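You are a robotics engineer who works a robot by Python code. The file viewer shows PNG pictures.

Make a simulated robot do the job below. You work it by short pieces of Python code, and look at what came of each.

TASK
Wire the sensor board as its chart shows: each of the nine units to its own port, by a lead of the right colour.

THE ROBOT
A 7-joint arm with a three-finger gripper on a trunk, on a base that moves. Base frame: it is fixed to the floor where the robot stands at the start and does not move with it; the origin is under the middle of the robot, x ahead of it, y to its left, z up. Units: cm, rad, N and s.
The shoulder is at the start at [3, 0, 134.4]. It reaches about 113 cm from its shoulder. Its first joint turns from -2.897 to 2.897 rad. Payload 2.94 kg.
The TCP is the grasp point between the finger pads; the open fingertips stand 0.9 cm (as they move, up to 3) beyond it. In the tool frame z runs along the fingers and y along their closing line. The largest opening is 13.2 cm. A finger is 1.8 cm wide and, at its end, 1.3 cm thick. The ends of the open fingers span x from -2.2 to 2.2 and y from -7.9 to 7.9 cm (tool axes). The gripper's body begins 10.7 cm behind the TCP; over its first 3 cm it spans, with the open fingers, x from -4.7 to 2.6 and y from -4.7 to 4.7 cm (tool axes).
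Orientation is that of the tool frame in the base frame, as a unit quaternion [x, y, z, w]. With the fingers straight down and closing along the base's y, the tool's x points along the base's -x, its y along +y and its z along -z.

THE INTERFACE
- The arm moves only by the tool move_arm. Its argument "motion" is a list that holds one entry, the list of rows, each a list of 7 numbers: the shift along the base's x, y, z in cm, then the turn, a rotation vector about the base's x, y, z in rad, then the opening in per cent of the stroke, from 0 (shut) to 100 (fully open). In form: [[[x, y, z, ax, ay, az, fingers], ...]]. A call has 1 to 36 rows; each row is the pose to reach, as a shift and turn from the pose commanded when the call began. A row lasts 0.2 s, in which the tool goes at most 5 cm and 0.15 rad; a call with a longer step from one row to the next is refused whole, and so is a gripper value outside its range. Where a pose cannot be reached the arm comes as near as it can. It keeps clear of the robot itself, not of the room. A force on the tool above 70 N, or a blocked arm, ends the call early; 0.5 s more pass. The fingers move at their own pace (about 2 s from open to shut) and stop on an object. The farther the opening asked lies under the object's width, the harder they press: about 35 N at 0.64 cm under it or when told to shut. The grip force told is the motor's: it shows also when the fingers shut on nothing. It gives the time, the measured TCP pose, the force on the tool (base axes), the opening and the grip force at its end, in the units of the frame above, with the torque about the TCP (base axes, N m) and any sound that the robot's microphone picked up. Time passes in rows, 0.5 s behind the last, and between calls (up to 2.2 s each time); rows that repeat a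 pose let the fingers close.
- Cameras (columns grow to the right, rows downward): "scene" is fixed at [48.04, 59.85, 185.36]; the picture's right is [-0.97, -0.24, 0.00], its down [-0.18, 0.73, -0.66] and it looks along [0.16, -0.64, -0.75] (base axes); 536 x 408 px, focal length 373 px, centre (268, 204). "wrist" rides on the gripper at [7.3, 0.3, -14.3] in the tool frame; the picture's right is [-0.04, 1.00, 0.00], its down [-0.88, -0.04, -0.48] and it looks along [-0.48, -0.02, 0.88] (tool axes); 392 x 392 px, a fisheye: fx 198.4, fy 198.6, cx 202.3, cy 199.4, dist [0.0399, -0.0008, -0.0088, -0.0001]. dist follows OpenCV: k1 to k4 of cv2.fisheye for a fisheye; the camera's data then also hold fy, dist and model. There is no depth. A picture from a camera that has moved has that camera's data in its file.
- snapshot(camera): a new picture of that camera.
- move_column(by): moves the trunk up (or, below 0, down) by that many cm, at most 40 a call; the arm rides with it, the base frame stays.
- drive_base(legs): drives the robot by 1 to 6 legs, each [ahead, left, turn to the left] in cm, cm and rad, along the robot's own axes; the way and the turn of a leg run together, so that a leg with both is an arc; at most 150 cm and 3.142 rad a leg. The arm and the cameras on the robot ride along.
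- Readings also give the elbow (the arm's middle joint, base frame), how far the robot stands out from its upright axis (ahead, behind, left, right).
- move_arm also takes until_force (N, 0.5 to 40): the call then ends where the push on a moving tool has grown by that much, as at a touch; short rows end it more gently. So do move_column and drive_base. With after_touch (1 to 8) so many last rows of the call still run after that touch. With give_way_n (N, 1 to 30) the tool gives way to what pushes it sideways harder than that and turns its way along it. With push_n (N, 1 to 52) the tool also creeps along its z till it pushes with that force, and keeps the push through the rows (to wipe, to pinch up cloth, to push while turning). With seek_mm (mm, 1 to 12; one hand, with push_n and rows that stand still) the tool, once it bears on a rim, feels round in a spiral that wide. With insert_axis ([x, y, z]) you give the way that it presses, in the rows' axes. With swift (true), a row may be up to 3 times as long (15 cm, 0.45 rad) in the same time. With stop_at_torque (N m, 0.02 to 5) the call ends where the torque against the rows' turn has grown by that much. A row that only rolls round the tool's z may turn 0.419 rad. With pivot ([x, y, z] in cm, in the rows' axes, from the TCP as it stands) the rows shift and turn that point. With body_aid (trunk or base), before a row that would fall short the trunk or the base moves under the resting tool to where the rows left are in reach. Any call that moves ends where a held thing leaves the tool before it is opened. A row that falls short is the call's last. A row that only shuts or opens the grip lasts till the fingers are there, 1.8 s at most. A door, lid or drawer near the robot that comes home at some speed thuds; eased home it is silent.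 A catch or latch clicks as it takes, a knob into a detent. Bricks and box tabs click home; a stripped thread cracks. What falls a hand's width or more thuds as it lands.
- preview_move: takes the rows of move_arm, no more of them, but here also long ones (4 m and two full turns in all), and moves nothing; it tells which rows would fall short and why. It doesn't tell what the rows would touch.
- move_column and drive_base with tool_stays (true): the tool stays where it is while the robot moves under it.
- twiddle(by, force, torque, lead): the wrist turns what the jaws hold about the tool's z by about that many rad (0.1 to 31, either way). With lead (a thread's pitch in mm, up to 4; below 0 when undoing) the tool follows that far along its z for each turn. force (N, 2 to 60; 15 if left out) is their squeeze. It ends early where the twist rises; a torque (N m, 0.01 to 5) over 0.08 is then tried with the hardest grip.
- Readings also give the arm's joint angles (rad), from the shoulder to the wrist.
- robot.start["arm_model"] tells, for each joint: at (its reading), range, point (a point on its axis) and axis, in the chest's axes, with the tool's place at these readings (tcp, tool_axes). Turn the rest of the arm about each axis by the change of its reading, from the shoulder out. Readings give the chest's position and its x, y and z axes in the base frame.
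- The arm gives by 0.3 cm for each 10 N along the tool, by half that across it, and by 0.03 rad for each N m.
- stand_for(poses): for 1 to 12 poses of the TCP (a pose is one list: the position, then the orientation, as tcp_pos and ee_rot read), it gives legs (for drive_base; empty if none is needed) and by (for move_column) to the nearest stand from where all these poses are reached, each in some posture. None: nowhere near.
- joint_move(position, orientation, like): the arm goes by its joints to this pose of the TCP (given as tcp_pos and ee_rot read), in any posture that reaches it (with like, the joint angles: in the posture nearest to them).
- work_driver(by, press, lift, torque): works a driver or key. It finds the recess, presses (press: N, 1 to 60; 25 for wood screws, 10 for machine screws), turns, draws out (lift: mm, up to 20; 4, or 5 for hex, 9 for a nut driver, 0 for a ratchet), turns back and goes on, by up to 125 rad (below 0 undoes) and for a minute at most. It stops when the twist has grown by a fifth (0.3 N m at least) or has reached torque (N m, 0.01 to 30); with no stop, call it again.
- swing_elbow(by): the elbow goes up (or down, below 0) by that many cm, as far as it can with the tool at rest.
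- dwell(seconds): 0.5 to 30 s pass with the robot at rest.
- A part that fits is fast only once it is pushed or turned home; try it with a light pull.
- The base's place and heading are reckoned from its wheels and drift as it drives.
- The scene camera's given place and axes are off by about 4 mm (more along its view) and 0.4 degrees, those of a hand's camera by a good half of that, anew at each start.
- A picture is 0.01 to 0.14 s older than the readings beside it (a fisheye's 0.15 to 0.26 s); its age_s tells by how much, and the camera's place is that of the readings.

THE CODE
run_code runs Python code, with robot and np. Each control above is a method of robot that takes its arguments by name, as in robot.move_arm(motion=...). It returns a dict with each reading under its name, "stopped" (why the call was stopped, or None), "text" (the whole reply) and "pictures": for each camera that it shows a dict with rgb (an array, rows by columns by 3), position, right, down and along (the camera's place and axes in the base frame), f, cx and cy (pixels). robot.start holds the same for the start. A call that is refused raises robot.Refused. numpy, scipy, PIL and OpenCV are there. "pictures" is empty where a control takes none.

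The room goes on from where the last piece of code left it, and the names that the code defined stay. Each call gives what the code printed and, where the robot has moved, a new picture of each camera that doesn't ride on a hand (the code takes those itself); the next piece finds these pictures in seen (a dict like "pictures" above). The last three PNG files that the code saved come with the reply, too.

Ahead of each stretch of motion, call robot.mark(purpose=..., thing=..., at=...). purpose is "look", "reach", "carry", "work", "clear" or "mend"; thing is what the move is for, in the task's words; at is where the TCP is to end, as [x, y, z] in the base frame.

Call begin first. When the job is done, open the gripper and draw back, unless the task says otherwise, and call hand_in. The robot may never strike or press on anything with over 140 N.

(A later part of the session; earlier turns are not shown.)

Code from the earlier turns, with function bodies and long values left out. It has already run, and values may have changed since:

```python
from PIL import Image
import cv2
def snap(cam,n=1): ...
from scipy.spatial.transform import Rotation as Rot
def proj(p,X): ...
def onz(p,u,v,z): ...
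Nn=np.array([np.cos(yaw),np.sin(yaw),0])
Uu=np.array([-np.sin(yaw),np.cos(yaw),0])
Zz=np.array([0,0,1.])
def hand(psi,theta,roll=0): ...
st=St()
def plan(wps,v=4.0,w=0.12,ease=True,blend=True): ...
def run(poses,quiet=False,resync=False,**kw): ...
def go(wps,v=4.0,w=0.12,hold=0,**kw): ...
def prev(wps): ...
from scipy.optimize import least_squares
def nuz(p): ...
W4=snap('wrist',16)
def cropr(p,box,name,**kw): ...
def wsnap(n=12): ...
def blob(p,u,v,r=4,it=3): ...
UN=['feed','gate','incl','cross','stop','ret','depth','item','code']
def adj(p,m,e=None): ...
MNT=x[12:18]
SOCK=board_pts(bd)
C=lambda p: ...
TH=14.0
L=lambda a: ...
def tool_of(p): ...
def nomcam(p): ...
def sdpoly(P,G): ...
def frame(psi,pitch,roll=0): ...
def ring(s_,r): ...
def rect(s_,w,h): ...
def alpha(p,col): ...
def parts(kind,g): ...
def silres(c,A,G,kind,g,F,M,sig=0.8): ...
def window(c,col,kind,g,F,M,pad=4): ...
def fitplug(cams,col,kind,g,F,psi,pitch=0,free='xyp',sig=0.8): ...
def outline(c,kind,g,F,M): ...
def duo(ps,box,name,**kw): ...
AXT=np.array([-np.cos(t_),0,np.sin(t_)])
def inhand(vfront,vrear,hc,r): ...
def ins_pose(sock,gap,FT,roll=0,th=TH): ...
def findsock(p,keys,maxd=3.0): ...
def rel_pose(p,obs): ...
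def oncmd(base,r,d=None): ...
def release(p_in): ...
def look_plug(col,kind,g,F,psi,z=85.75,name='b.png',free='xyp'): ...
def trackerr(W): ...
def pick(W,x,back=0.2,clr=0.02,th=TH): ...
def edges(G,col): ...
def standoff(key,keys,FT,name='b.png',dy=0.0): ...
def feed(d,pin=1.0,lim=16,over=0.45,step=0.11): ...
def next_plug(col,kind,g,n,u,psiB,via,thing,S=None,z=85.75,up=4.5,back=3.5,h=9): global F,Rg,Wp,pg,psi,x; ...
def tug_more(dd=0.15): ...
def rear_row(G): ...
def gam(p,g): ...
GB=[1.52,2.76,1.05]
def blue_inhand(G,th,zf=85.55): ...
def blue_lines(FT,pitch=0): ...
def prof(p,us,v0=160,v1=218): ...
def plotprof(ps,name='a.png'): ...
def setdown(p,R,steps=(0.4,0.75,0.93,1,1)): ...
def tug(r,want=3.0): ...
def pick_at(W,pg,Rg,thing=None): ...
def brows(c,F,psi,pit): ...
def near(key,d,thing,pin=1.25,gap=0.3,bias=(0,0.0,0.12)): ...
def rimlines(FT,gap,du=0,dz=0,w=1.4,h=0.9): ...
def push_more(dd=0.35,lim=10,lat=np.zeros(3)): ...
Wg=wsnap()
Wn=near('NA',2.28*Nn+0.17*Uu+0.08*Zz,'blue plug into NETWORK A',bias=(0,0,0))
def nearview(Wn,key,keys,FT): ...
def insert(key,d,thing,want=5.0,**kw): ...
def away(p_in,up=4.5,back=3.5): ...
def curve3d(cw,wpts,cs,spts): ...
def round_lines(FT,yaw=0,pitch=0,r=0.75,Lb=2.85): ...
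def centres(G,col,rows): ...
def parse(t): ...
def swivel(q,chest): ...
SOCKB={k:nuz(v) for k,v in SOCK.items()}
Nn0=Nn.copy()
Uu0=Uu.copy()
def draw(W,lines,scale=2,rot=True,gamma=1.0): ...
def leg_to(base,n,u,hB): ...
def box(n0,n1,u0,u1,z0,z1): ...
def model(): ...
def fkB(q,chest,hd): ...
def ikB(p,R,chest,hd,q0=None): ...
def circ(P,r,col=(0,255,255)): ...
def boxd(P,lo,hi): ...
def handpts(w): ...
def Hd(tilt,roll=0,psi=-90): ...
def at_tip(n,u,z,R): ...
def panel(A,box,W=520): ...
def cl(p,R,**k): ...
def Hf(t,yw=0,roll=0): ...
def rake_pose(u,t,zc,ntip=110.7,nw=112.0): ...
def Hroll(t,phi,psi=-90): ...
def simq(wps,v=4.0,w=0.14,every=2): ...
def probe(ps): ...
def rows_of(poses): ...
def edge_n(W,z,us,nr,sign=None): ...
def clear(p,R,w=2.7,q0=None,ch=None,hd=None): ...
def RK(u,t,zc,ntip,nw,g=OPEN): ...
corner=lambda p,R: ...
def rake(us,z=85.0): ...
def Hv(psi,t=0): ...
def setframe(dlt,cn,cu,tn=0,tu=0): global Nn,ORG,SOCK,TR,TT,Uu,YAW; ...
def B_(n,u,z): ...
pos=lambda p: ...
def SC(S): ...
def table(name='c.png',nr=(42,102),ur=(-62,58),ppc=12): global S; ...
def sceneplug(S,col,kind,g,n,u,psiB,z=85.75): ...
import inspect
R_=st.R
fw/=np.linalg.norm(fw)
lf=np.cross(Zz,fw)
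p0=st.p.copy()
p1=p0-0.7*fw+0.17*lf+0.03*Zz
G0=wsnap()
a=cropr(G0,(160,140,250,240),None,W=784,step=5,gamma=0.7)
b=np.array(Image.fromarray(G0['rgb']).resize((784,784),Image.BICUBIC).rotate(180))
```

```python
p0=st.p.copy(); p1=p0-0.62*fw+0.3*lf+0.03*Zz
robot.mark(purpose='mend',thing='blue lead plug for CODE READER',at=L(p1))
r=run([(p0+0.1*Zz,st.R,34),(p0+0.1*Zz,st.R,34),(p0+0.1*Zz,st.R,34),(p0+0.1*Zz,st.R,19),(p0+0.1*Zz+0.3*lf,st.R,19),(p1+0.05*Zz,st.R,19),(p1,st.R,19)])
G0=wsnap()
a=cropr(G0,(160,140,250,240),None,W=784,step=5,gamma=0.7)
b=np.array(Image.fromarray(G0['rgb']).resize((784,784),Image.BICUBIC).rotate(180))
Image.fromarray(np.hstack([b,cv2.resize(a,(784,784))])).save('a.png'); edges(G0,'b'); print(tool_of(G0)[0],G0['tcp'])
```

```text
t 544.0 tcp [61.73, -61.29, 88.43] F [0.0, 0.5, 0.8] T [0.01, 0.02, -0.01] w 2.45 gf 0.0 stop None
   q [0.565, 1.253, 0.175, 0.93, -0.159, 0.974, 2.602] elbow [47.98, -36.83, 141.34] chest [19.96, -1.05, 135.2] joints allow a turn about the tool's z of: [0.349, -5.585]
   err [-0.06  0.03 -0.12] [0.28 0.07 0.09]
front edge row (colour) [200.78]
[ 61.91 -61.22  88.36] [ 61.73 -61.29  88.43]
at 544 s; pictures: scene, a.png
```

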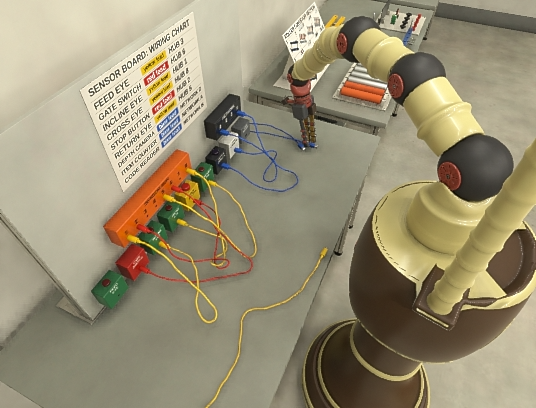

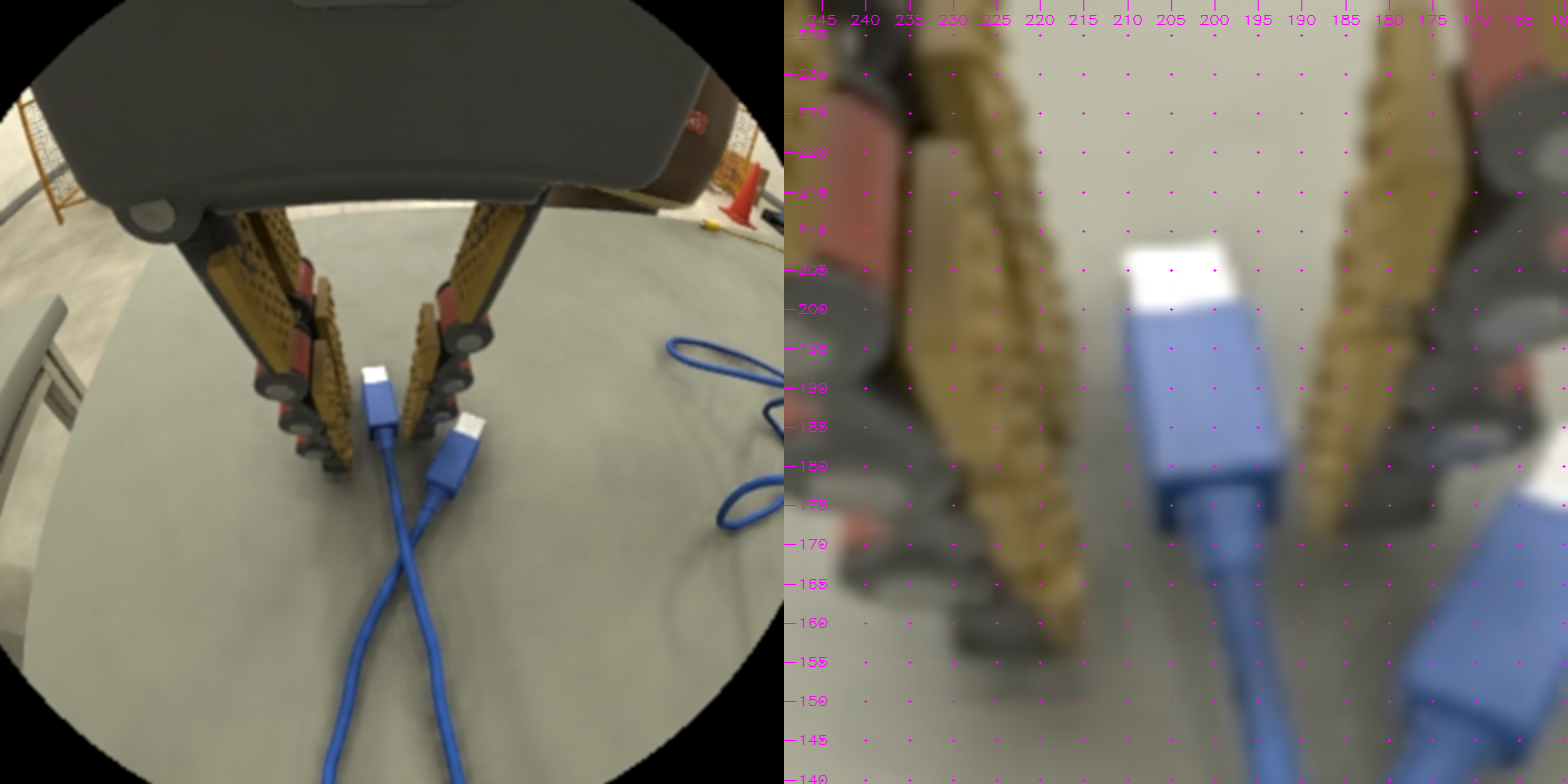

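```python
p0=st.p.copy(); R_=st.R; p1=p0-0.45*fw-0.3*lf-0.05*Zz
robot.mark(purpose='reach',thing='blue lead plug for CODE READER',at=L(p1))
r=run([(p0+(p1-p0)*k,Rot.from_euler('z',6*k,degrees=True)*R_,19) for k in (0.5,1,1)])
G0=wsnap(); v=edges(G0,'b'); print(tool_of(G0)[0],G0['tcp'])
if v and 202.8<v<205.8:
    r=run([(st.p,st.R,0)]*3); G=wsnap(); G['ztcp']=0.5*(tool_of(G)[0][2]+G['tcp'][2]); print(G['ztcp']); FT=blue_inhand(G,TH-1,zf=85.53); G0=G
a=cropr(G0,(160,140,250,240),None,W=784,step=5,gamma=0.7)
b=np.array(Image.fromarray(G0['rgb']).resize((784,784),Image.BICUBIC).rotate(180))
Image.fromarray(np.hstack([b,cv2.resize(a,(784,784))])).save('a.png')
```

```text
t 544.9 tcp [62.38, -61.16, 88.31] F [-2.4, -0.6, 3.5] T [-0.05, 0.06, 0.0] w 2.45 gf 0.0 stop None
   q [0.552, 1.248, 0.18, 0.935, -0.185, 0.956, 2.531] elbow [48.74, -36.47, 141.55] chest [19.9, -1.08, 135.02] joints allow a turn about the tool's z of: [0.349, -5.411]
   err [ 0.07  0.01 -0.19] [0.16 0.25 0.03]
front edge row (colour) [205.05]
[ 62.38 -61.08  88.32] [ 62.38 -61.16  88.31]
t 546.2 tcp [62.35, -61.15, 88.17] F [0.3, -0.6, 0.8] T [-0.03, 0.03, -0.01] w 1.48 gf 35.1 stop None
   q [0.552, 1.248, 0.18, 0.935, -0.183, 0.956, 2.531] elbow [48.74, -36.47, 141.55] chest [19.91, -0.96, 135.18] mean force: [-0.33, -0.57, 1.96] | joints allow a turn about the tool's z of: [0.349, -5.411]
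   err [ 0.04  0.02 -0.33] [ 0.26  0.24 -0.1 ]
88.22282982172626
front edge row (colour) [205.95]
front centre [-2.78  0.    3.45] s 3.5355474971734995 h -2.6703213570389743
at 546 s; pictures: scene, a.png
```

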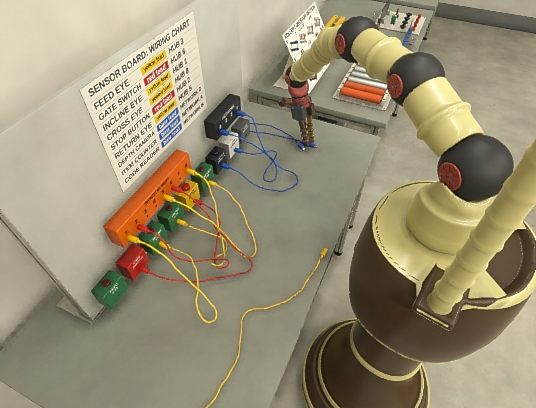

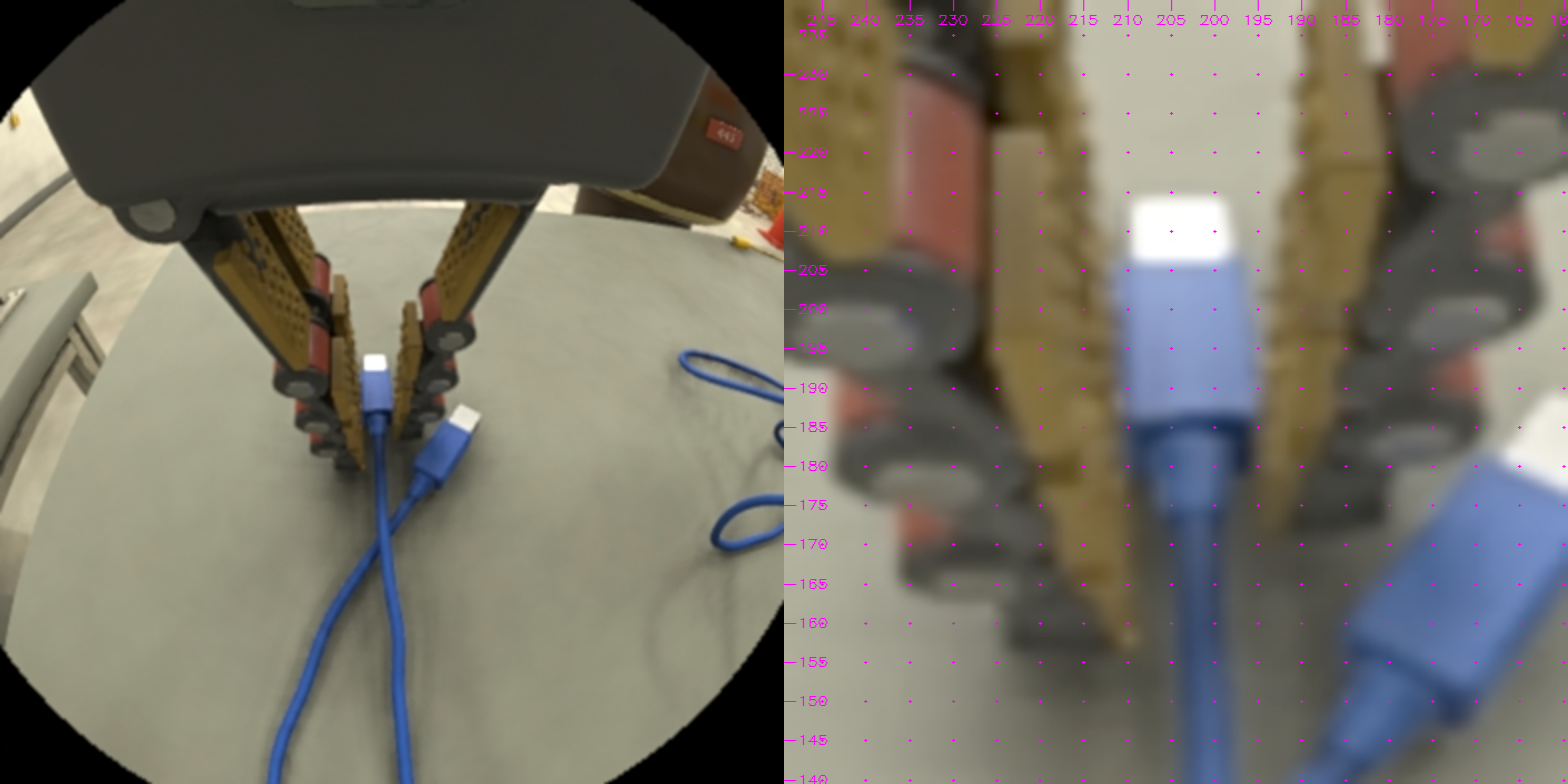

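```python
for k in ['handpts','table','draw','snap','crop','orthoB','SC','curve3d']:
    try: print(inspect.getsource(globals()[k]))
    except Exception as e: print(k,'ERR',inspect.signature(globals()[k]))
S=snap('scene',12)
im=Image.fromarray(S['rgb']).crop((180,80,340,210)).resize((1280,1040),Image.BICUBIC); im.save('a.png')
```

```text
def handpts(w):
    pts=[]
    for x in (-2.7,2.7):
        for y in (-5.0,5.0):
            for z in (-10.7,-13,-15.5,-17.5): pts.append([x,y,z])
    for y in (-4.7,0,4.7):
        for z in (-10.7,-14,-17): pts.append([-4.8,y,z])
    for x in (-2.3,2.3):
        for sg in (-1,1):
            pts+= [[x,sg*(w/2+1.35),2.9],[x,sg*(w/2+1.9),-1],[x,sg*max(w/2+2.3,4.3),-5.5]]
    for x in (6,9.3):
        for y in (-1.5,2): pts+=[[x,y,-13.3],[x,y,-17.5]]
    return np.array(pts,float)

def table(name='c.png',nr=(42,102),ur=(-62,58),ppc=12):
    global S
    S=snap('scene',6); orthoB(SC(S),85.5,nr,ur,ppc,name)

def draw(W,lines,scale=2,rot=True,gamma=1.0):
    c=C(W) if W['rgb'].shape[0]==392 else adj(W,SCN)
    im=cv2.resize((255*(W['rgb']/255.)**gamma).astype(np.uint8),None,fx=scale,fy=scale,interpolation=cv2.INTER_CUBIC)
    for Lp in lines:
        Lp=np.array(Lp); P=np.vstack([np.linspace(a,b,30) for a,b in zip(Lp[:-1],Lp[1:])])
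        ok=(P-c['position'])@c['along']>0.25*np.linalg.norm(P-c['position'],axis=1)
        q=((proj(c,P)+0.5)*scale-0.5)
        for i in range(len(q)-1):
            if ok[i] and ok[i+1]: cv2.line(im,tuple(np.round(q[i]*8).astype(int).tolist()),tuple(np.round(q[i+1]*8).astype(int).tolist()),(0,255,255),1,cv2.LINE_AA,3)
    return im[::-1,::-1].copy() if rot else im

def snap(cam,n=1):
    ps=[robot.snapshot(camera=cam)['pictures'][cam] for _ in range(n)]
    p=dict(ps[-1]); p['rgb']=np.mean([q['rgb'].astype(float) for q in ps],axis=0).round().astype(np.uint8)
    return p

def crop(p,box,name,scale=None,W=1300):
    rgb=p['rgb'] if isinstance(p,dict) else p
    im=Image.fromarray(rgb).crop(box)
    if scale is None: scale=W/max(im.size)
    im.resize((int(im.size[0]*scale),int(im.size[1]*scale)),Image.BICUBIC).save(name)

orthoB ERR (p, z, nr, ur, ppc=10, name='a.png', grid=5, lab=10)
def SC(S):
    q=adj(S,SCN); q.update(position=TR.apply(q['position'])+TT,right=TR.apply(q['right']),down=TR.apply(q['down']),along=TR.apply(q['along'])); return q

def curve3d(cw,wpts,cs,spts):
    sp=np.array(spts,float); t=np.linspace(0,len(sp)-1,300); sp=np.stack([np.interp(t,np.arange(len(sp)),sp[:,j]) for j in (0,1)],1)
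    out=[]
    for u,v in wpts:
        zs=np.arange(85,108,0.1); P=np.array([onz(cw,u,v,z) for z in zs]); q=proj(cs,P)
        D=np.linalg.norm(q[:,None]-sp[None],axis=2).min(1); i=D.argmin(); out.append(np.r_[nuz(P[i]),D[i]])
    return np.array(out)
at 546 s; pictures: a.png
```

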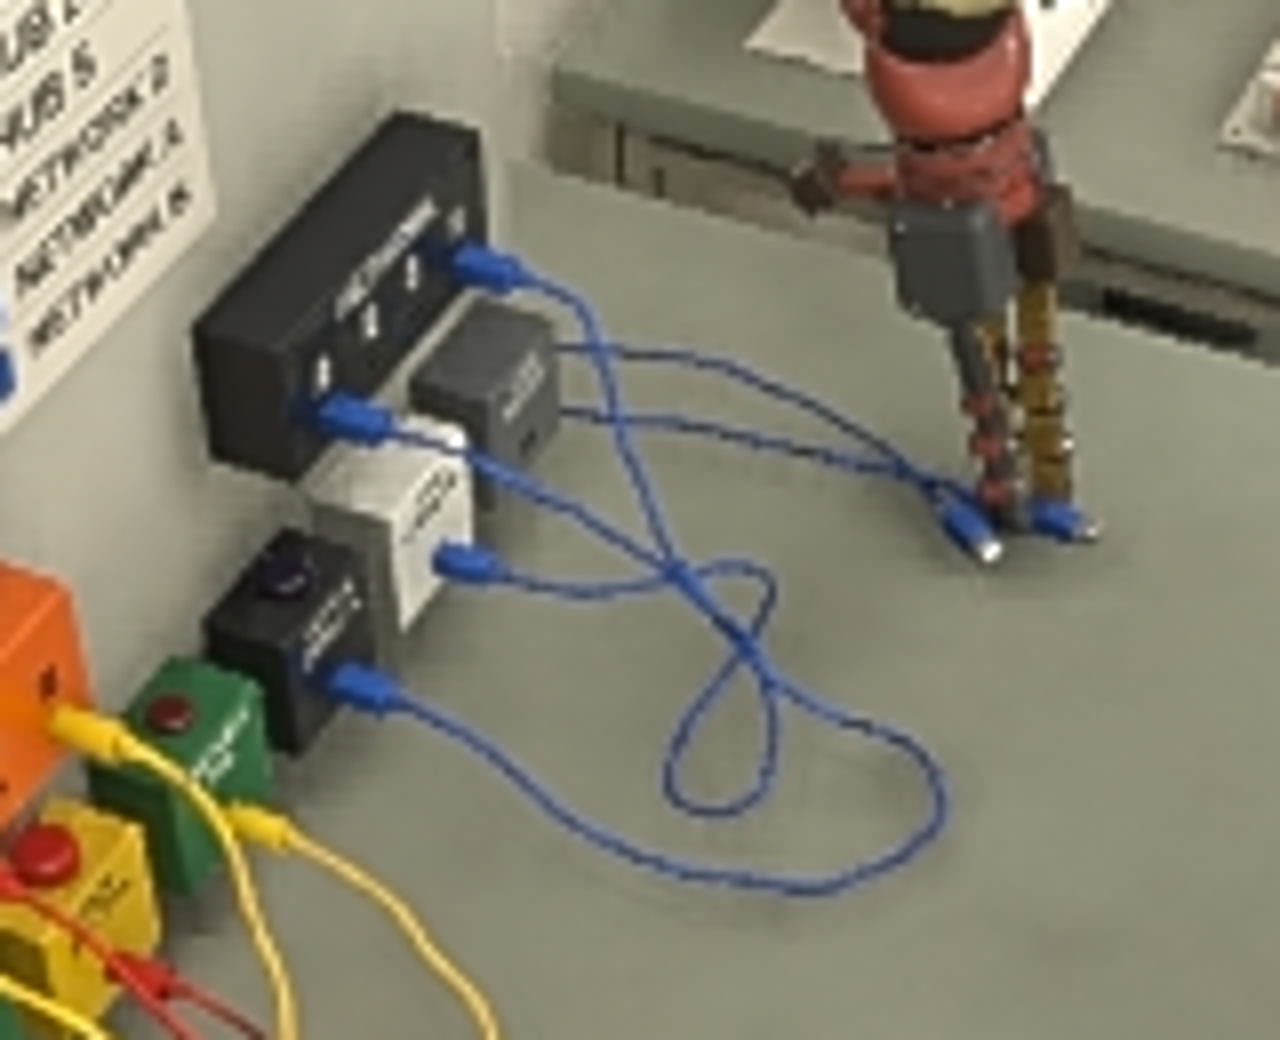

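```python
Rm=Rot.from_quat(st.last['ee_rot']); zt=Rm.apply([0,0,1]); yt=Rm.apply([0,1,0]); fw=Rm.apply(AXT); fw[2]=0; fw/=np.linalg.norm(fw)
print('tilt',np.rad2deg(np.arcsin(zt@fw)),'roll',np.rad2deg(np.arcsin(yt[2])),'heading',np.rad2deg(np.arctan2(fw@Uu,fw@Nn)))
ps_,Rs_=ins_pose(SOCK['code'],2.4,FT,roll=4,th=13); ps_=ps_+0.1*Uu+0.2*Zz
print(pos(ps_))
wps=[(st.p+2.5*Zz,st.R,0),(B_(68,-48,97),Hv(215,13),0),(B_(66,-47,102),Hv(275,13),0),(B_(73,-43,100),Hv(340,13),0),(ps_-6*Nn+1.8*Zz-1.2*Uu,Rs_,0),(ps_-2.5*Nn,Rs_,0),(ps_,Rs_,0)]
r=prev(wps); print(len(plan(wps,3.8,0.13)))
r=robot.preview_move(motion=[rows_of(plan(wps,4.8,0.145)[::2]+[(ps_,Rs_,0),(ps_+3*Nn,Rs_,0)])]); print(r['text'])
```

```text
tilt 13.28527910813737 roll -0.2080612276015998 heading 178.95008979521063
[ 87.45 -36.14  93.82]
every row is in reach
28
every row is in reach
at 546 s; pictures: scene
```

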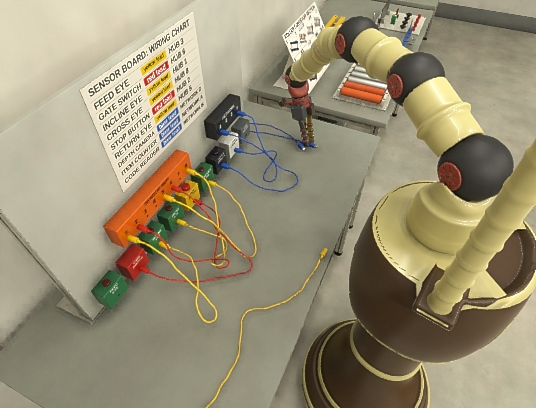

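```python
wps[-2]=(ps_-3.0*Nn+0.3*Zz-0.3*Uu,Rs_,0); wps[-1]=(ps_-0.8*Nn,Rs_,0); wps[-3]=(ps_-7*Nn+1.8*Zz-1.2*Uu,Rs_,0)
robot.mark(purpose='carry',thing='blue lead plug to CODE READER',at=L(ps_))
r=go(wps,v=3.6,w=0.13)
Ws,d=standoff('code',['code','NB','NC'],FT)
S=snap('scene',6); Image.fromarray(S['rgb']).crop((180,60,340,210)).resize((1120,1050),Image.BICUBIC).save('a.png')
```

```text
t 553.2 tcp [78.59, -52.44, 93.8] F [0.1, -0.1, -0.1] T [0.0, 0.03, 0.06] w 1.48 gf 35.4 stop None
   q [0.429, 1.021, 0.257, 1.168, 0.354, 0.572, -0.906] elbow [51.18, -31.38, 149.42] chest [19.88, -0.8, 135.25] joints allow a turn about the tool's z of: [3.84, -2.094]
   err [-0.04 -0.1  -0.02] [-0.09 -0.02  0.11]
   code not found [203.88 221.22] [201.51 224.94]
   NB not found [361.88 313.46] [374.89 307.19]
   NC not found [328.67 327.68] [308.77 313.32]
Traceback (most recent call last):
  File "code201", line 4, in <module>
    Ws,d=standoff('code',['code','NB','NC'],FT)
         ~~~~~~~~^^^^^^^^^^^^^^^^^^^^^^^^^^^^^^
  File "code45", line 4, in standoff
    W=wsnap(); o=findsock(W,keys); tp,tR=rel_pose(W,o); W['obs']=o
                                         ~~~~~~~~^^^^^
  File "code38", line 17, in rel_pose
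    e=least_squares(res,np.zeros(6),loss='soft_l1',f_scale=2.0,x_scale='jac').x
      ~~~~~~~~~~~~~^^^^^^^^^^^^^^^^^^^^^^^^^^^^^^^^^^^^^^^^^^^^^^^^^^^^^^^^^^
  File "code38", line 16, in res
    c=adj(p,MNT,e); return np.r_[np.concatenate([(proj(c,SOCK[k])-uv)/0.2 for _,k,uv in obs]),e[:3]/np.deg2rad(0.12),e[3:]/0.1]
                                 ~~~~~~~~~~~~~~^^^^^^^^^^^^^^^^^^^^^^^^^^^^^^^^^^^^^^^^^^^^^^
ValueError: need at least one array to concatenate
at 553 s; pictures: scene
```

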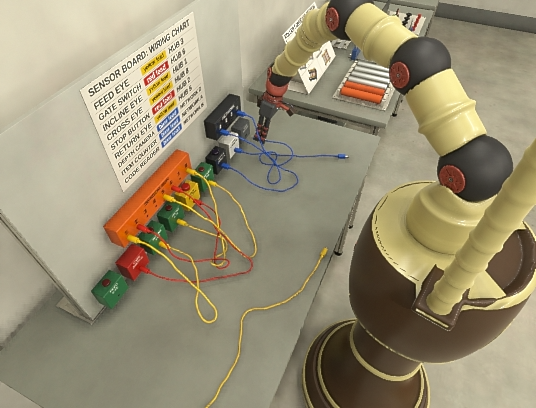

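```python
Ws=wsnap(); c=C(Ws)
a=cropr(Ws,(170,180,240,250),None,W=784,step=5,marks=[proj(c,SOCK['code'])],gamma=0.6)
b=cropr(Ws,(0,0,392,392),None,W=784,step=40,marks=[proj(c,SOCK[k]) for k in ['code','NB','NC','ND','NA','item','depth']],gamma=0.7)
Image.fromarray(np.hstack([b,a])).save('b.png')
S=snap('scene',6); Image.fromarray(S['rgb']).crop((190,60,360,210)).resize((1190,1050),Image.BICUBIC).save('a.png'); print(SOCKB)
```

```text
{'feed': array([93.33, 40.76, 90.89]), 'gate': array([93.33, 31.16, 90.89]), 'incl': array([93.33, 21.56, 90.89]), 'cross': array([93.33, 11.96, 90.89]), 'stop': array([93.33,  2.36, 90.89]), 'ret': array([93.33, -7.25, 90.89]), 'depth': array([ 93.33, -16.85,  90.89]), 'item': array([ 93.33, -26.45,  90.89]), 'code': array([ 93.33, -36.05,  90.89]), 'H1': array([ 93.35,  30.36, 104.92]), 'H2': array([ 93.35,  26.36, 104.92]), 'H3': array([ 93.35,  22.36, 104.92]), 'H4': array([ 93.35,  18.36, 104.92]), 'H5': array([ 93.35,  14.36, 104.92]), 'H6': array([ 93.35,  10.36, 104.92]), 'H7': array([ 93.35,   6.35, 104.92]), 'H8': array([ 93.35,   2.35, 104.92]), 'NA': array([ 93.35, -18.67, 104.87]), 'NB': array([ 93.35, -22.67, 104.87]), 'NC': array([ 93.35, -26.67, 104.87]), 'ND': array([ 93.35, -30.67, 104.87])}
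at 553 s; pictures: b.png, a.png
```

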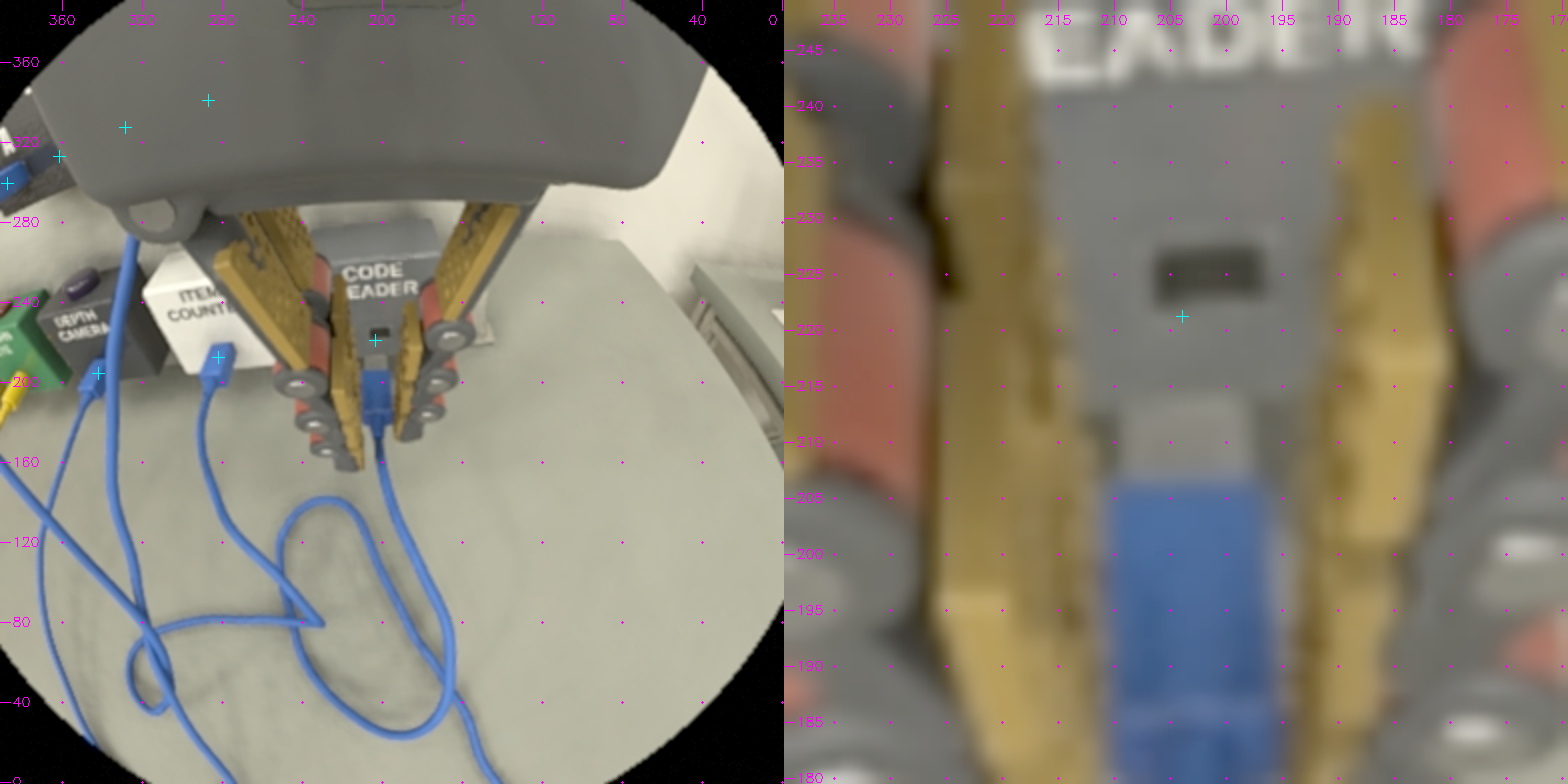

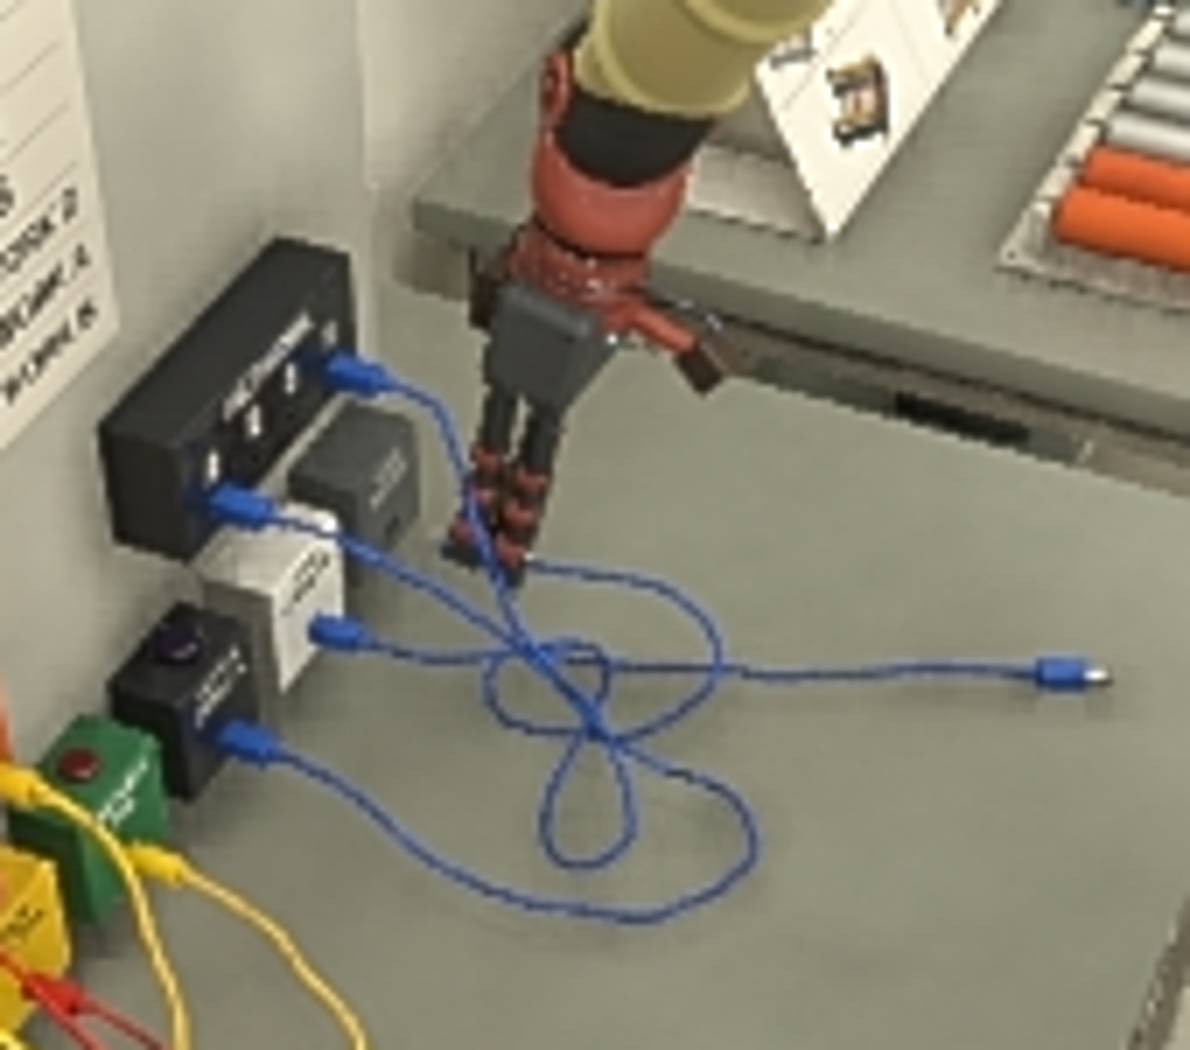

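```python
c=C(Ws); print('cam-based tool',pos(tool_of(Ws)[0]),'reading',pos(Ws['tcp']),'cmd',pos(st.p))
print('code on z',pos(onz(c,201.5,224.9,90.89)))
fits={}
for k,col,kind,g in [('item','b','b',GB),('depth','b','b',GB)]:
    for kd in ('b','box','flat'):
        try:
            x,e=fitplug([c],col,kd,g,SOCK[k]+0.5*Nn-0.2*Uu,YAW,free='xy',sig=0.7); print(k,kd,pos(x[:3]),e); fits[k]=x; break
        except Exception as ex: print(kd,ex)
a=cropr(Ws,(262,180,302,230),None,W=784,step=5,marks=[proj(c,SOCK['item'])],gamma=0.7)
b=cropr(Ws,(322,175,362,225),None,W=784,step=5,marks=[proj(c,SOCK['depth'])],gamma=0.7)
Image.fromarray(np.hstack([b,a])).save('b.png')
```

```text
cam-based tool [ 86.69 -36.11  93.84] reading [ 86.62 -36.25  93.8 ] cmd [ 86.65 -36.14  93.82]
code on z [ 93.93 -36.36  90.89]
item b [ 94.03 -26.58  90.89] 0.11831862496788616
depth b [ 94.69 -17.18  90.89] 0.4821697605314876
at 553 s; pictures: b.png
```

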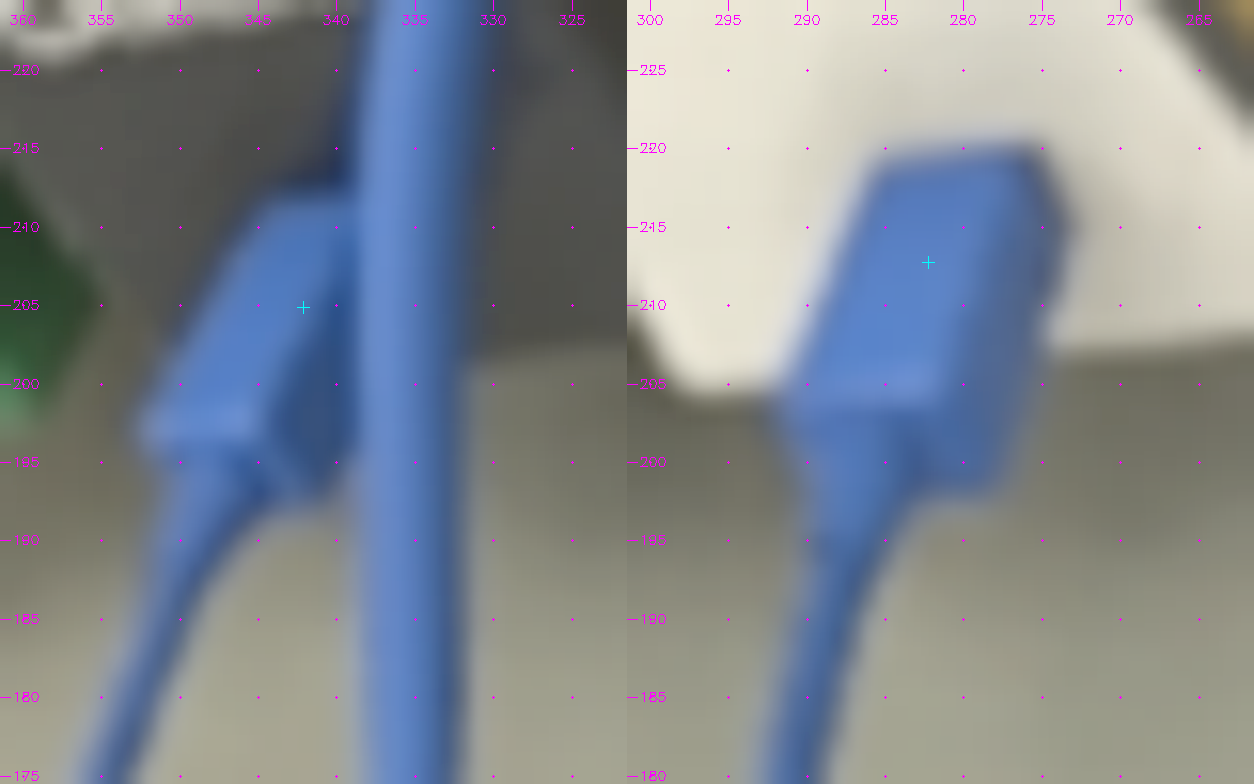

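```python
def oldpos(p): return np.array([p@Nn0,p@Uu0,p[2]])
for k,v in list(globals().items()):
    if isinstance(v,dict) and 'rgb' in v and v['rgb'].shape[0]==392:
        t,R_=tool_of(v); f_=R_.apply(AXT); print(k,oldpos(t),round(np.rad2deg(np.arctan2(f_@Uu0,f_@Nn0))),'obs' in v and [o[1] for o in v['obs']])
    elif isinstance(v,(list,tuple)) and len(v) and isinstance(v[0],dict) and 'rgb' in v[0]: print('list',k,len(v))
```

```text
W0 [ 38.82 -35.7  131.24] 11 False
W1 [ 29.09 -42.95 102.25] 26 False
W2 [ 26.11 -71.09 116.27] -69 False
W3 [ -9.58 -65.1  120.13] -164 False
W4 [ 84.05  -1.81 120.98] 1 False
W5 [ 82.86  15.27 110.08] 11 False
W6 [ 71.54  39.17 109.9 ] 99 False
TC [-0.11 -0.12 -0.06] -168 False
c5 [ 82.82  15.24 110.01] 11 False
c6 [ 71.63  39.25 110.02] 99 False
W6b [ 71.54  39.17 109.9 ] 99 False
Wa [ 63.49  -1.37 100.46] -141 False
NC [ 0. -0.  0.] -169 False
ca [ 63.34  -1.37 100.54] -142 False
Wb [63.57 -1.16 89.65] -141 False
cb [63.42 -1.17 89.73] -142 False
Wc [63.79 -1.12 88.36] -141 False
Wd [63.69 -1.14 88.31] -141 False
We [87.74 11.94 93.59] 0 False
ce [87.87 11.84 93.67] -1 False
Wf [89.49 12.   93.4 ] 0 False
Wg [ 90.21 -16.6   93.53] 0 False
Wh [90.49 12.1  93.59] 0 False
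Wp [ 69.19 -47.35  96.26] -179 False
G [ 73.07 -47.73  88.28] -180 False
Ws [ 87.36 -36.01  93.84] 1 False
Wq [ 84.95   9.77 143.03] 0 False
Wr [108.02   6.1  154.26] 107 False
cr [108.     6.26 154.31] 107 False
cq [ 85.04   9.67 143.14] -1 False
cp [63.11 54.23 88.53] 65 False
W [ 67.81 -44.37 128.13] 12 False
G_B2f [61.02 50.8  88.33] 65 False
W_B1a [50.02  4.44 92.21] -88 False
c [ 87.47 -36.11  93.91] 1 False
G_lvl [81.46 54.93 88.39] 51 False
Wn [ 88.46 -18.51 107.67] 0 False
cw [ 67.96 -44.43 128.17] 11 False
q_ [111.25  39.8   90.97] 90 False
Wt [ 65.23  27.86 102.76] 11 False
Wt1 [ 60.05  89.71 102.98] -1 False
Wt2 [102.38  64.47 102.78] -89 False
c1 [ 60.16  89.61 103.08] -1 False
Wt3 [109.37  64.61 102.86] -89 False
Wh1 [109.57  34.92  96.11] -90 False
Wl [58.91 60.74 92.96] -100 False
Wy [59.68 61.93 88.71] -100 False
Wm0 [103.99  58.73 129.6 ] 91 False
Wm1 [103.75  58.63 129.55] 91 False
Wm2 [103.69  58.74  96.7 ] 91 False
W_ [111.15  39.67  90.93] 90 False
Wk [111.39  38.86  88.  ] 90 False
Wk2 [111.15  39.67  90.93] 90 False
Wk3 [109.03  60.98 128.1 ] 90 False
Wb0 [ 57.33 -41.29 128.21] 109 False
Wd0 [ 67.81 -44.37 128.13] 12 False
G0 [ 73.07 -47.73  88.28] -180 False
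at 553 s; pictures: none, as the robot has not moved
```

```python
def face(c,fr,n=93.33,ur=(-42,-2),zr=(86,97),ppc=30,z0=0):
    us=np.arange(ur[1],ur[0],-1/ppc); zs=np.arange(zr[1],zr[0],-1/ppc); U,Z=np.meshgrid(us,zs)
    O,N_,U_=fr; P=O+n*N_+U[...,None]*U_+(Z[...,None]+z0)*Zz
    uv=proj(c,P.reshape(-1,3)).reshape(*U.shape,2).astype(np.float32)
    im=np.ascontiguousarray(cv2.remap(c['rgb'],uv[...,0],uv[...,1],cv2.INTER_CUBIC))
    return im
def grid(im,ur=(-42,-2),zr=(86,97),ppc=30):
    im=im.copy()
    for z in range(int(zr[0]),int(zr[1])):
        r=int((zr[1]-z)*ppc); cv2.putText(im,'%g'%z,(2,r+4),0,0.4,(255,0,255),1)
        for u in range(int(ur[0]),int(ur[1])): cv2.circle(im,(int((ur[1]-u)*ppc),r),1,(255,0,255),-1)
    for u in range(int(ur[0]),int(ur[1]),2): cv2.putText(im,'%g'%u,(int((ur[1]-u)*ppc)-12,12),0,0.4,(255,0,255),1)
    return im
OLD=(np.zeros(3),Nn0,Uu0)
NEW=(ORG+0.6*Nn-0.3*Uu,Nn,Uu)
Image.fromarray(np.vstack([grid(face(C(Wg),OLD)),grid(face(C(Ws),NEW)),grid(face(C(Wn),OLD)),grid(face(C(W4),OLD))])).save('a.png')
```

```text
at 553 s; pictures: a.png
```

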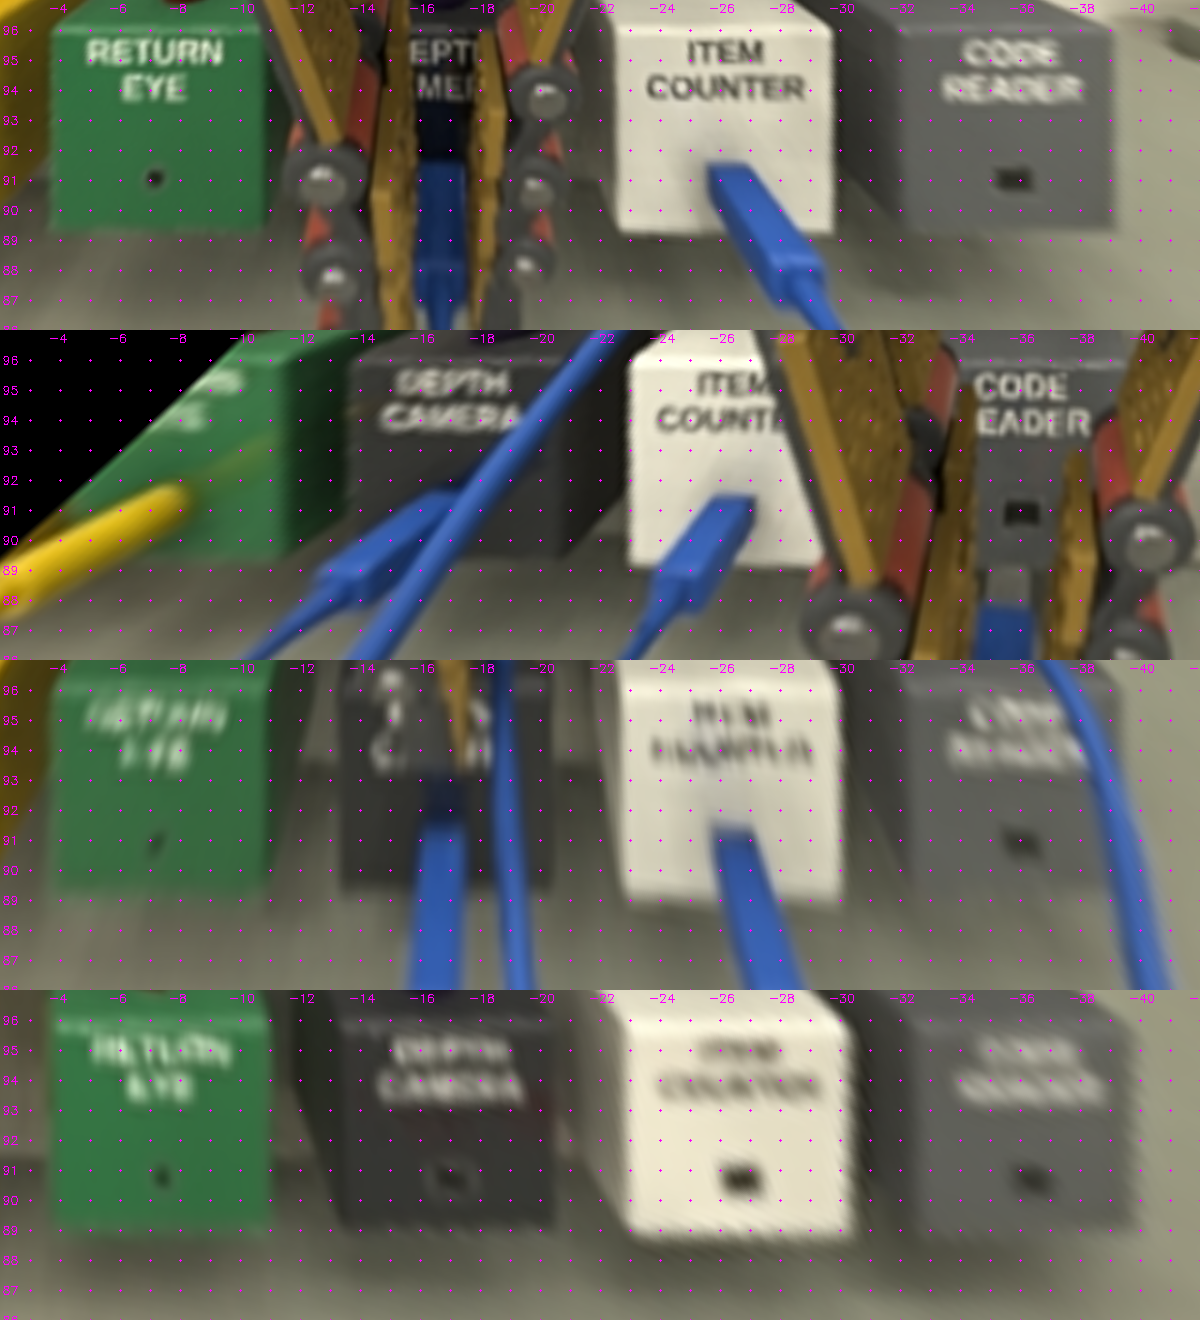

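```python
from scipy.ndimage import map_coordinates, gaussian_filter
def OB(n,u,z): return n*Nn0+u*Uu0+z*Zz
def refine_old(W,keys):
    c=C(W); ob=[]
    for k in keys:
        P=OB(*SOCKB[k]); uv=proj(c,P); d=np.linalg.norm(P-c['position']); rad=(0.45 if (k[0]=='H' or k in UN[:6]) else 0.8)*198/d+1.0
        b=blob(W,*uv,r=int(round(rad)),it=5); print(k,b,b-uv); ob.append((P,b))
    def res(e):
        cc=adj(W,MNT,e); return np.r_[np.concatenate([(proj(cc,P)-uv)/0.2 for P,uv in ob]),e[:3]/np.deg2rad(0.12),e[3:]/0.1]
    e=least_squares(res,np.zeros(6),x_scale='jac').x; print(np.rad2deg(e[:3]),oldpos(e[3:])); return adj(W,MNT,e)
cg=refine_old(Wg,['ret','code'])
def samp(c,P,sig=0.5):
    g=gaussian_filter(c['rgb'].astype(float).mean(2),sig); uv=proj(c,P); return map_coordinates(g,[uv[:,1],uv[:,0]],order=3,mode='nearest')
patches={'item':(-27.2,-24.8,94.6,95.7),'count':(-27.3,-23.3,93.4,94.6),'code':(-37.8,-34.6,93.4,95.6),'sock':(-37.1,-35.0,90.1,91.8),'ibot':(-23.6,-22.2,90.6,95),'ret':(-11.6,-10.1,89.6,92),'ib2':(-28.5,-26.9,88.7,89.7)}
def ppts(b):
    U,Z=np.meshgrid(np.arange(b[0],b[1],0.07),np.arange(b[2],b[3],0.07)); return np.c_[np.full(U.size,93.33),U.ravel(),Z.ravel()]
def nrm(a): a=a-a.mean(); return a/a.std()
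use=['item','count','code','sock']
PP={k:ppts(patches[k]) for k in use}; REF={k:nrm(samp(cg,PP[k]@np.array([Nn0,Uu0,Zz]))) for k in use}
def fitframe(W,use,e0):
    def res(e):
        e=e-1
        Rz=Rot.from_euler('z',e[0],degrees=True); c=adj(W,MNT,np.r_[np.deg2rad(e[4]*Nn+e[5]*Uu),0,0,e[3]])
        out=[]
        for k in use:
            P=SOCK['code']+e[1]*Nn+e[2]*Uu+Rz.apply((PP[k]-SOCKB['code'])@np.array([Nn,Uu,Zz]))
            out.append((nrm(samp(c,P))-REF[k])/np.sqrt(len(P))*12)
        return np.r_[np.concatenate(out),e[3]/0.12,e[4]/0.15,e[5]/0.15,e[0]/0.6]
    o=least_squares(res,np.array(e0)+1,diff_step=0.01); return o.x-1,o
e,o=fitframe(Ws,use,[0,0.6,-0.3,0,0,0]); print('yaw,dn,du,dz(cam),roll,pitch',e,o.cost,np.sqrt(np.diag(np.linalg.inv(o.jac.T@o.jac))))
```

```text
ret [292.66 196.  ] [1.26 1.07]
code [ 50.95 207.36] [0.94 0.67]
[-0.08  0.06 -0.02] [-0.07 -0.11 -0.06]
yaw,dn,du,dz(cam),roll,pitch [-0.43  0.69 -0.34  0.07 -0.03  0.02] 40.71212366672704 [0.2  0.06 0.03 0.04 0.12 0.13]
at 553 s; pictures: none, as the robot has not moved
```

```python
tgt=SOCK['code']+e[1]*Nn+e[2]*Uu; t_=oldpos(tgt)-SOCKB['code']
setframe(0.72,93.33,-36.05,t_[0],t_[1]); print(SOCK['code']-tgt,t_)
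tp,tR=tool_of(adj(Ws,np.zeros(6),np.r_[0,0,0,0,0,e[3]]))
d=SOCK['code']-(tp+tR.apply(FT)); print(nuz(d), np.rad2deg((tR*hand(YAW,13,4).inv()).as_rotvec()))
dn,du,dz=nuz(d)+np.array([0,0.05,0.05]); p0=st.p.copy(); p1=p0+(dn-1.25-0.35)*Nn+du*Uu+dz*Zz; R1=hand(YAW,13,4); Rn=st.R
p1=p1+Rn.apply(FT)-R1.apply(FT); rv=(R1*Rn.inv()).as_rotvec()
robot.mark(purpose='work',thing='blue lead plug into CODE READER',at=L(p1+1.6*Nn))
r=run([(p0+(p1-p0)*k,Rot.from_rotvec(rv*k)*Rn,0) for k in (0.4,0.8,1)],until_force=6)
Wn=wsnap(); c=C(Wn); print(proj(c,SOCK['code']),pos(tool_of(Wn)[0]),pos(Wn['tcp']),pos(st.p))
a=cropr(Wn,(188,198,220,230),None,W=784,step=2,gamma=0.7); b=cropr(Wn,(188,198,220,230),None,W=784,step=2,gamma=0.7,lines=rimlines(FT,1.6)+blue_lines(FT,1))
Image.fromarray(np.hstack([a,b])).save('b.png')
S=snap('scene',6); Image.fromarray(S['rgb']).crop((200,70,300,170)).resize((800,800),Image.BICUBIC).save('a.png')
```

```text
[0. 0. 0.] [ 1.36 -0.1   0.  ]
[ 3.84 -0.44 -0.3 ] [-0.16 -0.06  0.42]
t 554.8 tcp [80.82, -53.09, 93.44] F [-0.1, 0.1, -0.8] T [-0.03, 0.0, 0.0] w 1.48 gf 34.3 stop None
   q [0.414, 1.079, 0.225, 1.094, 0.323, 0.613, -0.846] elbow [52.23, -31.47, 147.63] chest [19.89, -0.9, 135.12] joints allow a turn about the tool's z of: [3.84, -2.094]
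   err [ 0.05  0.01 -0.13] [-0.01  0.21  0.09]
[204.35 214.02] [ 88.31 -36.19  93.42] [ 88.25 -36.2   93.44] [ 88.2  -36.21  93.57]
at 555 s; pictures: scene, b.png, a.png
```

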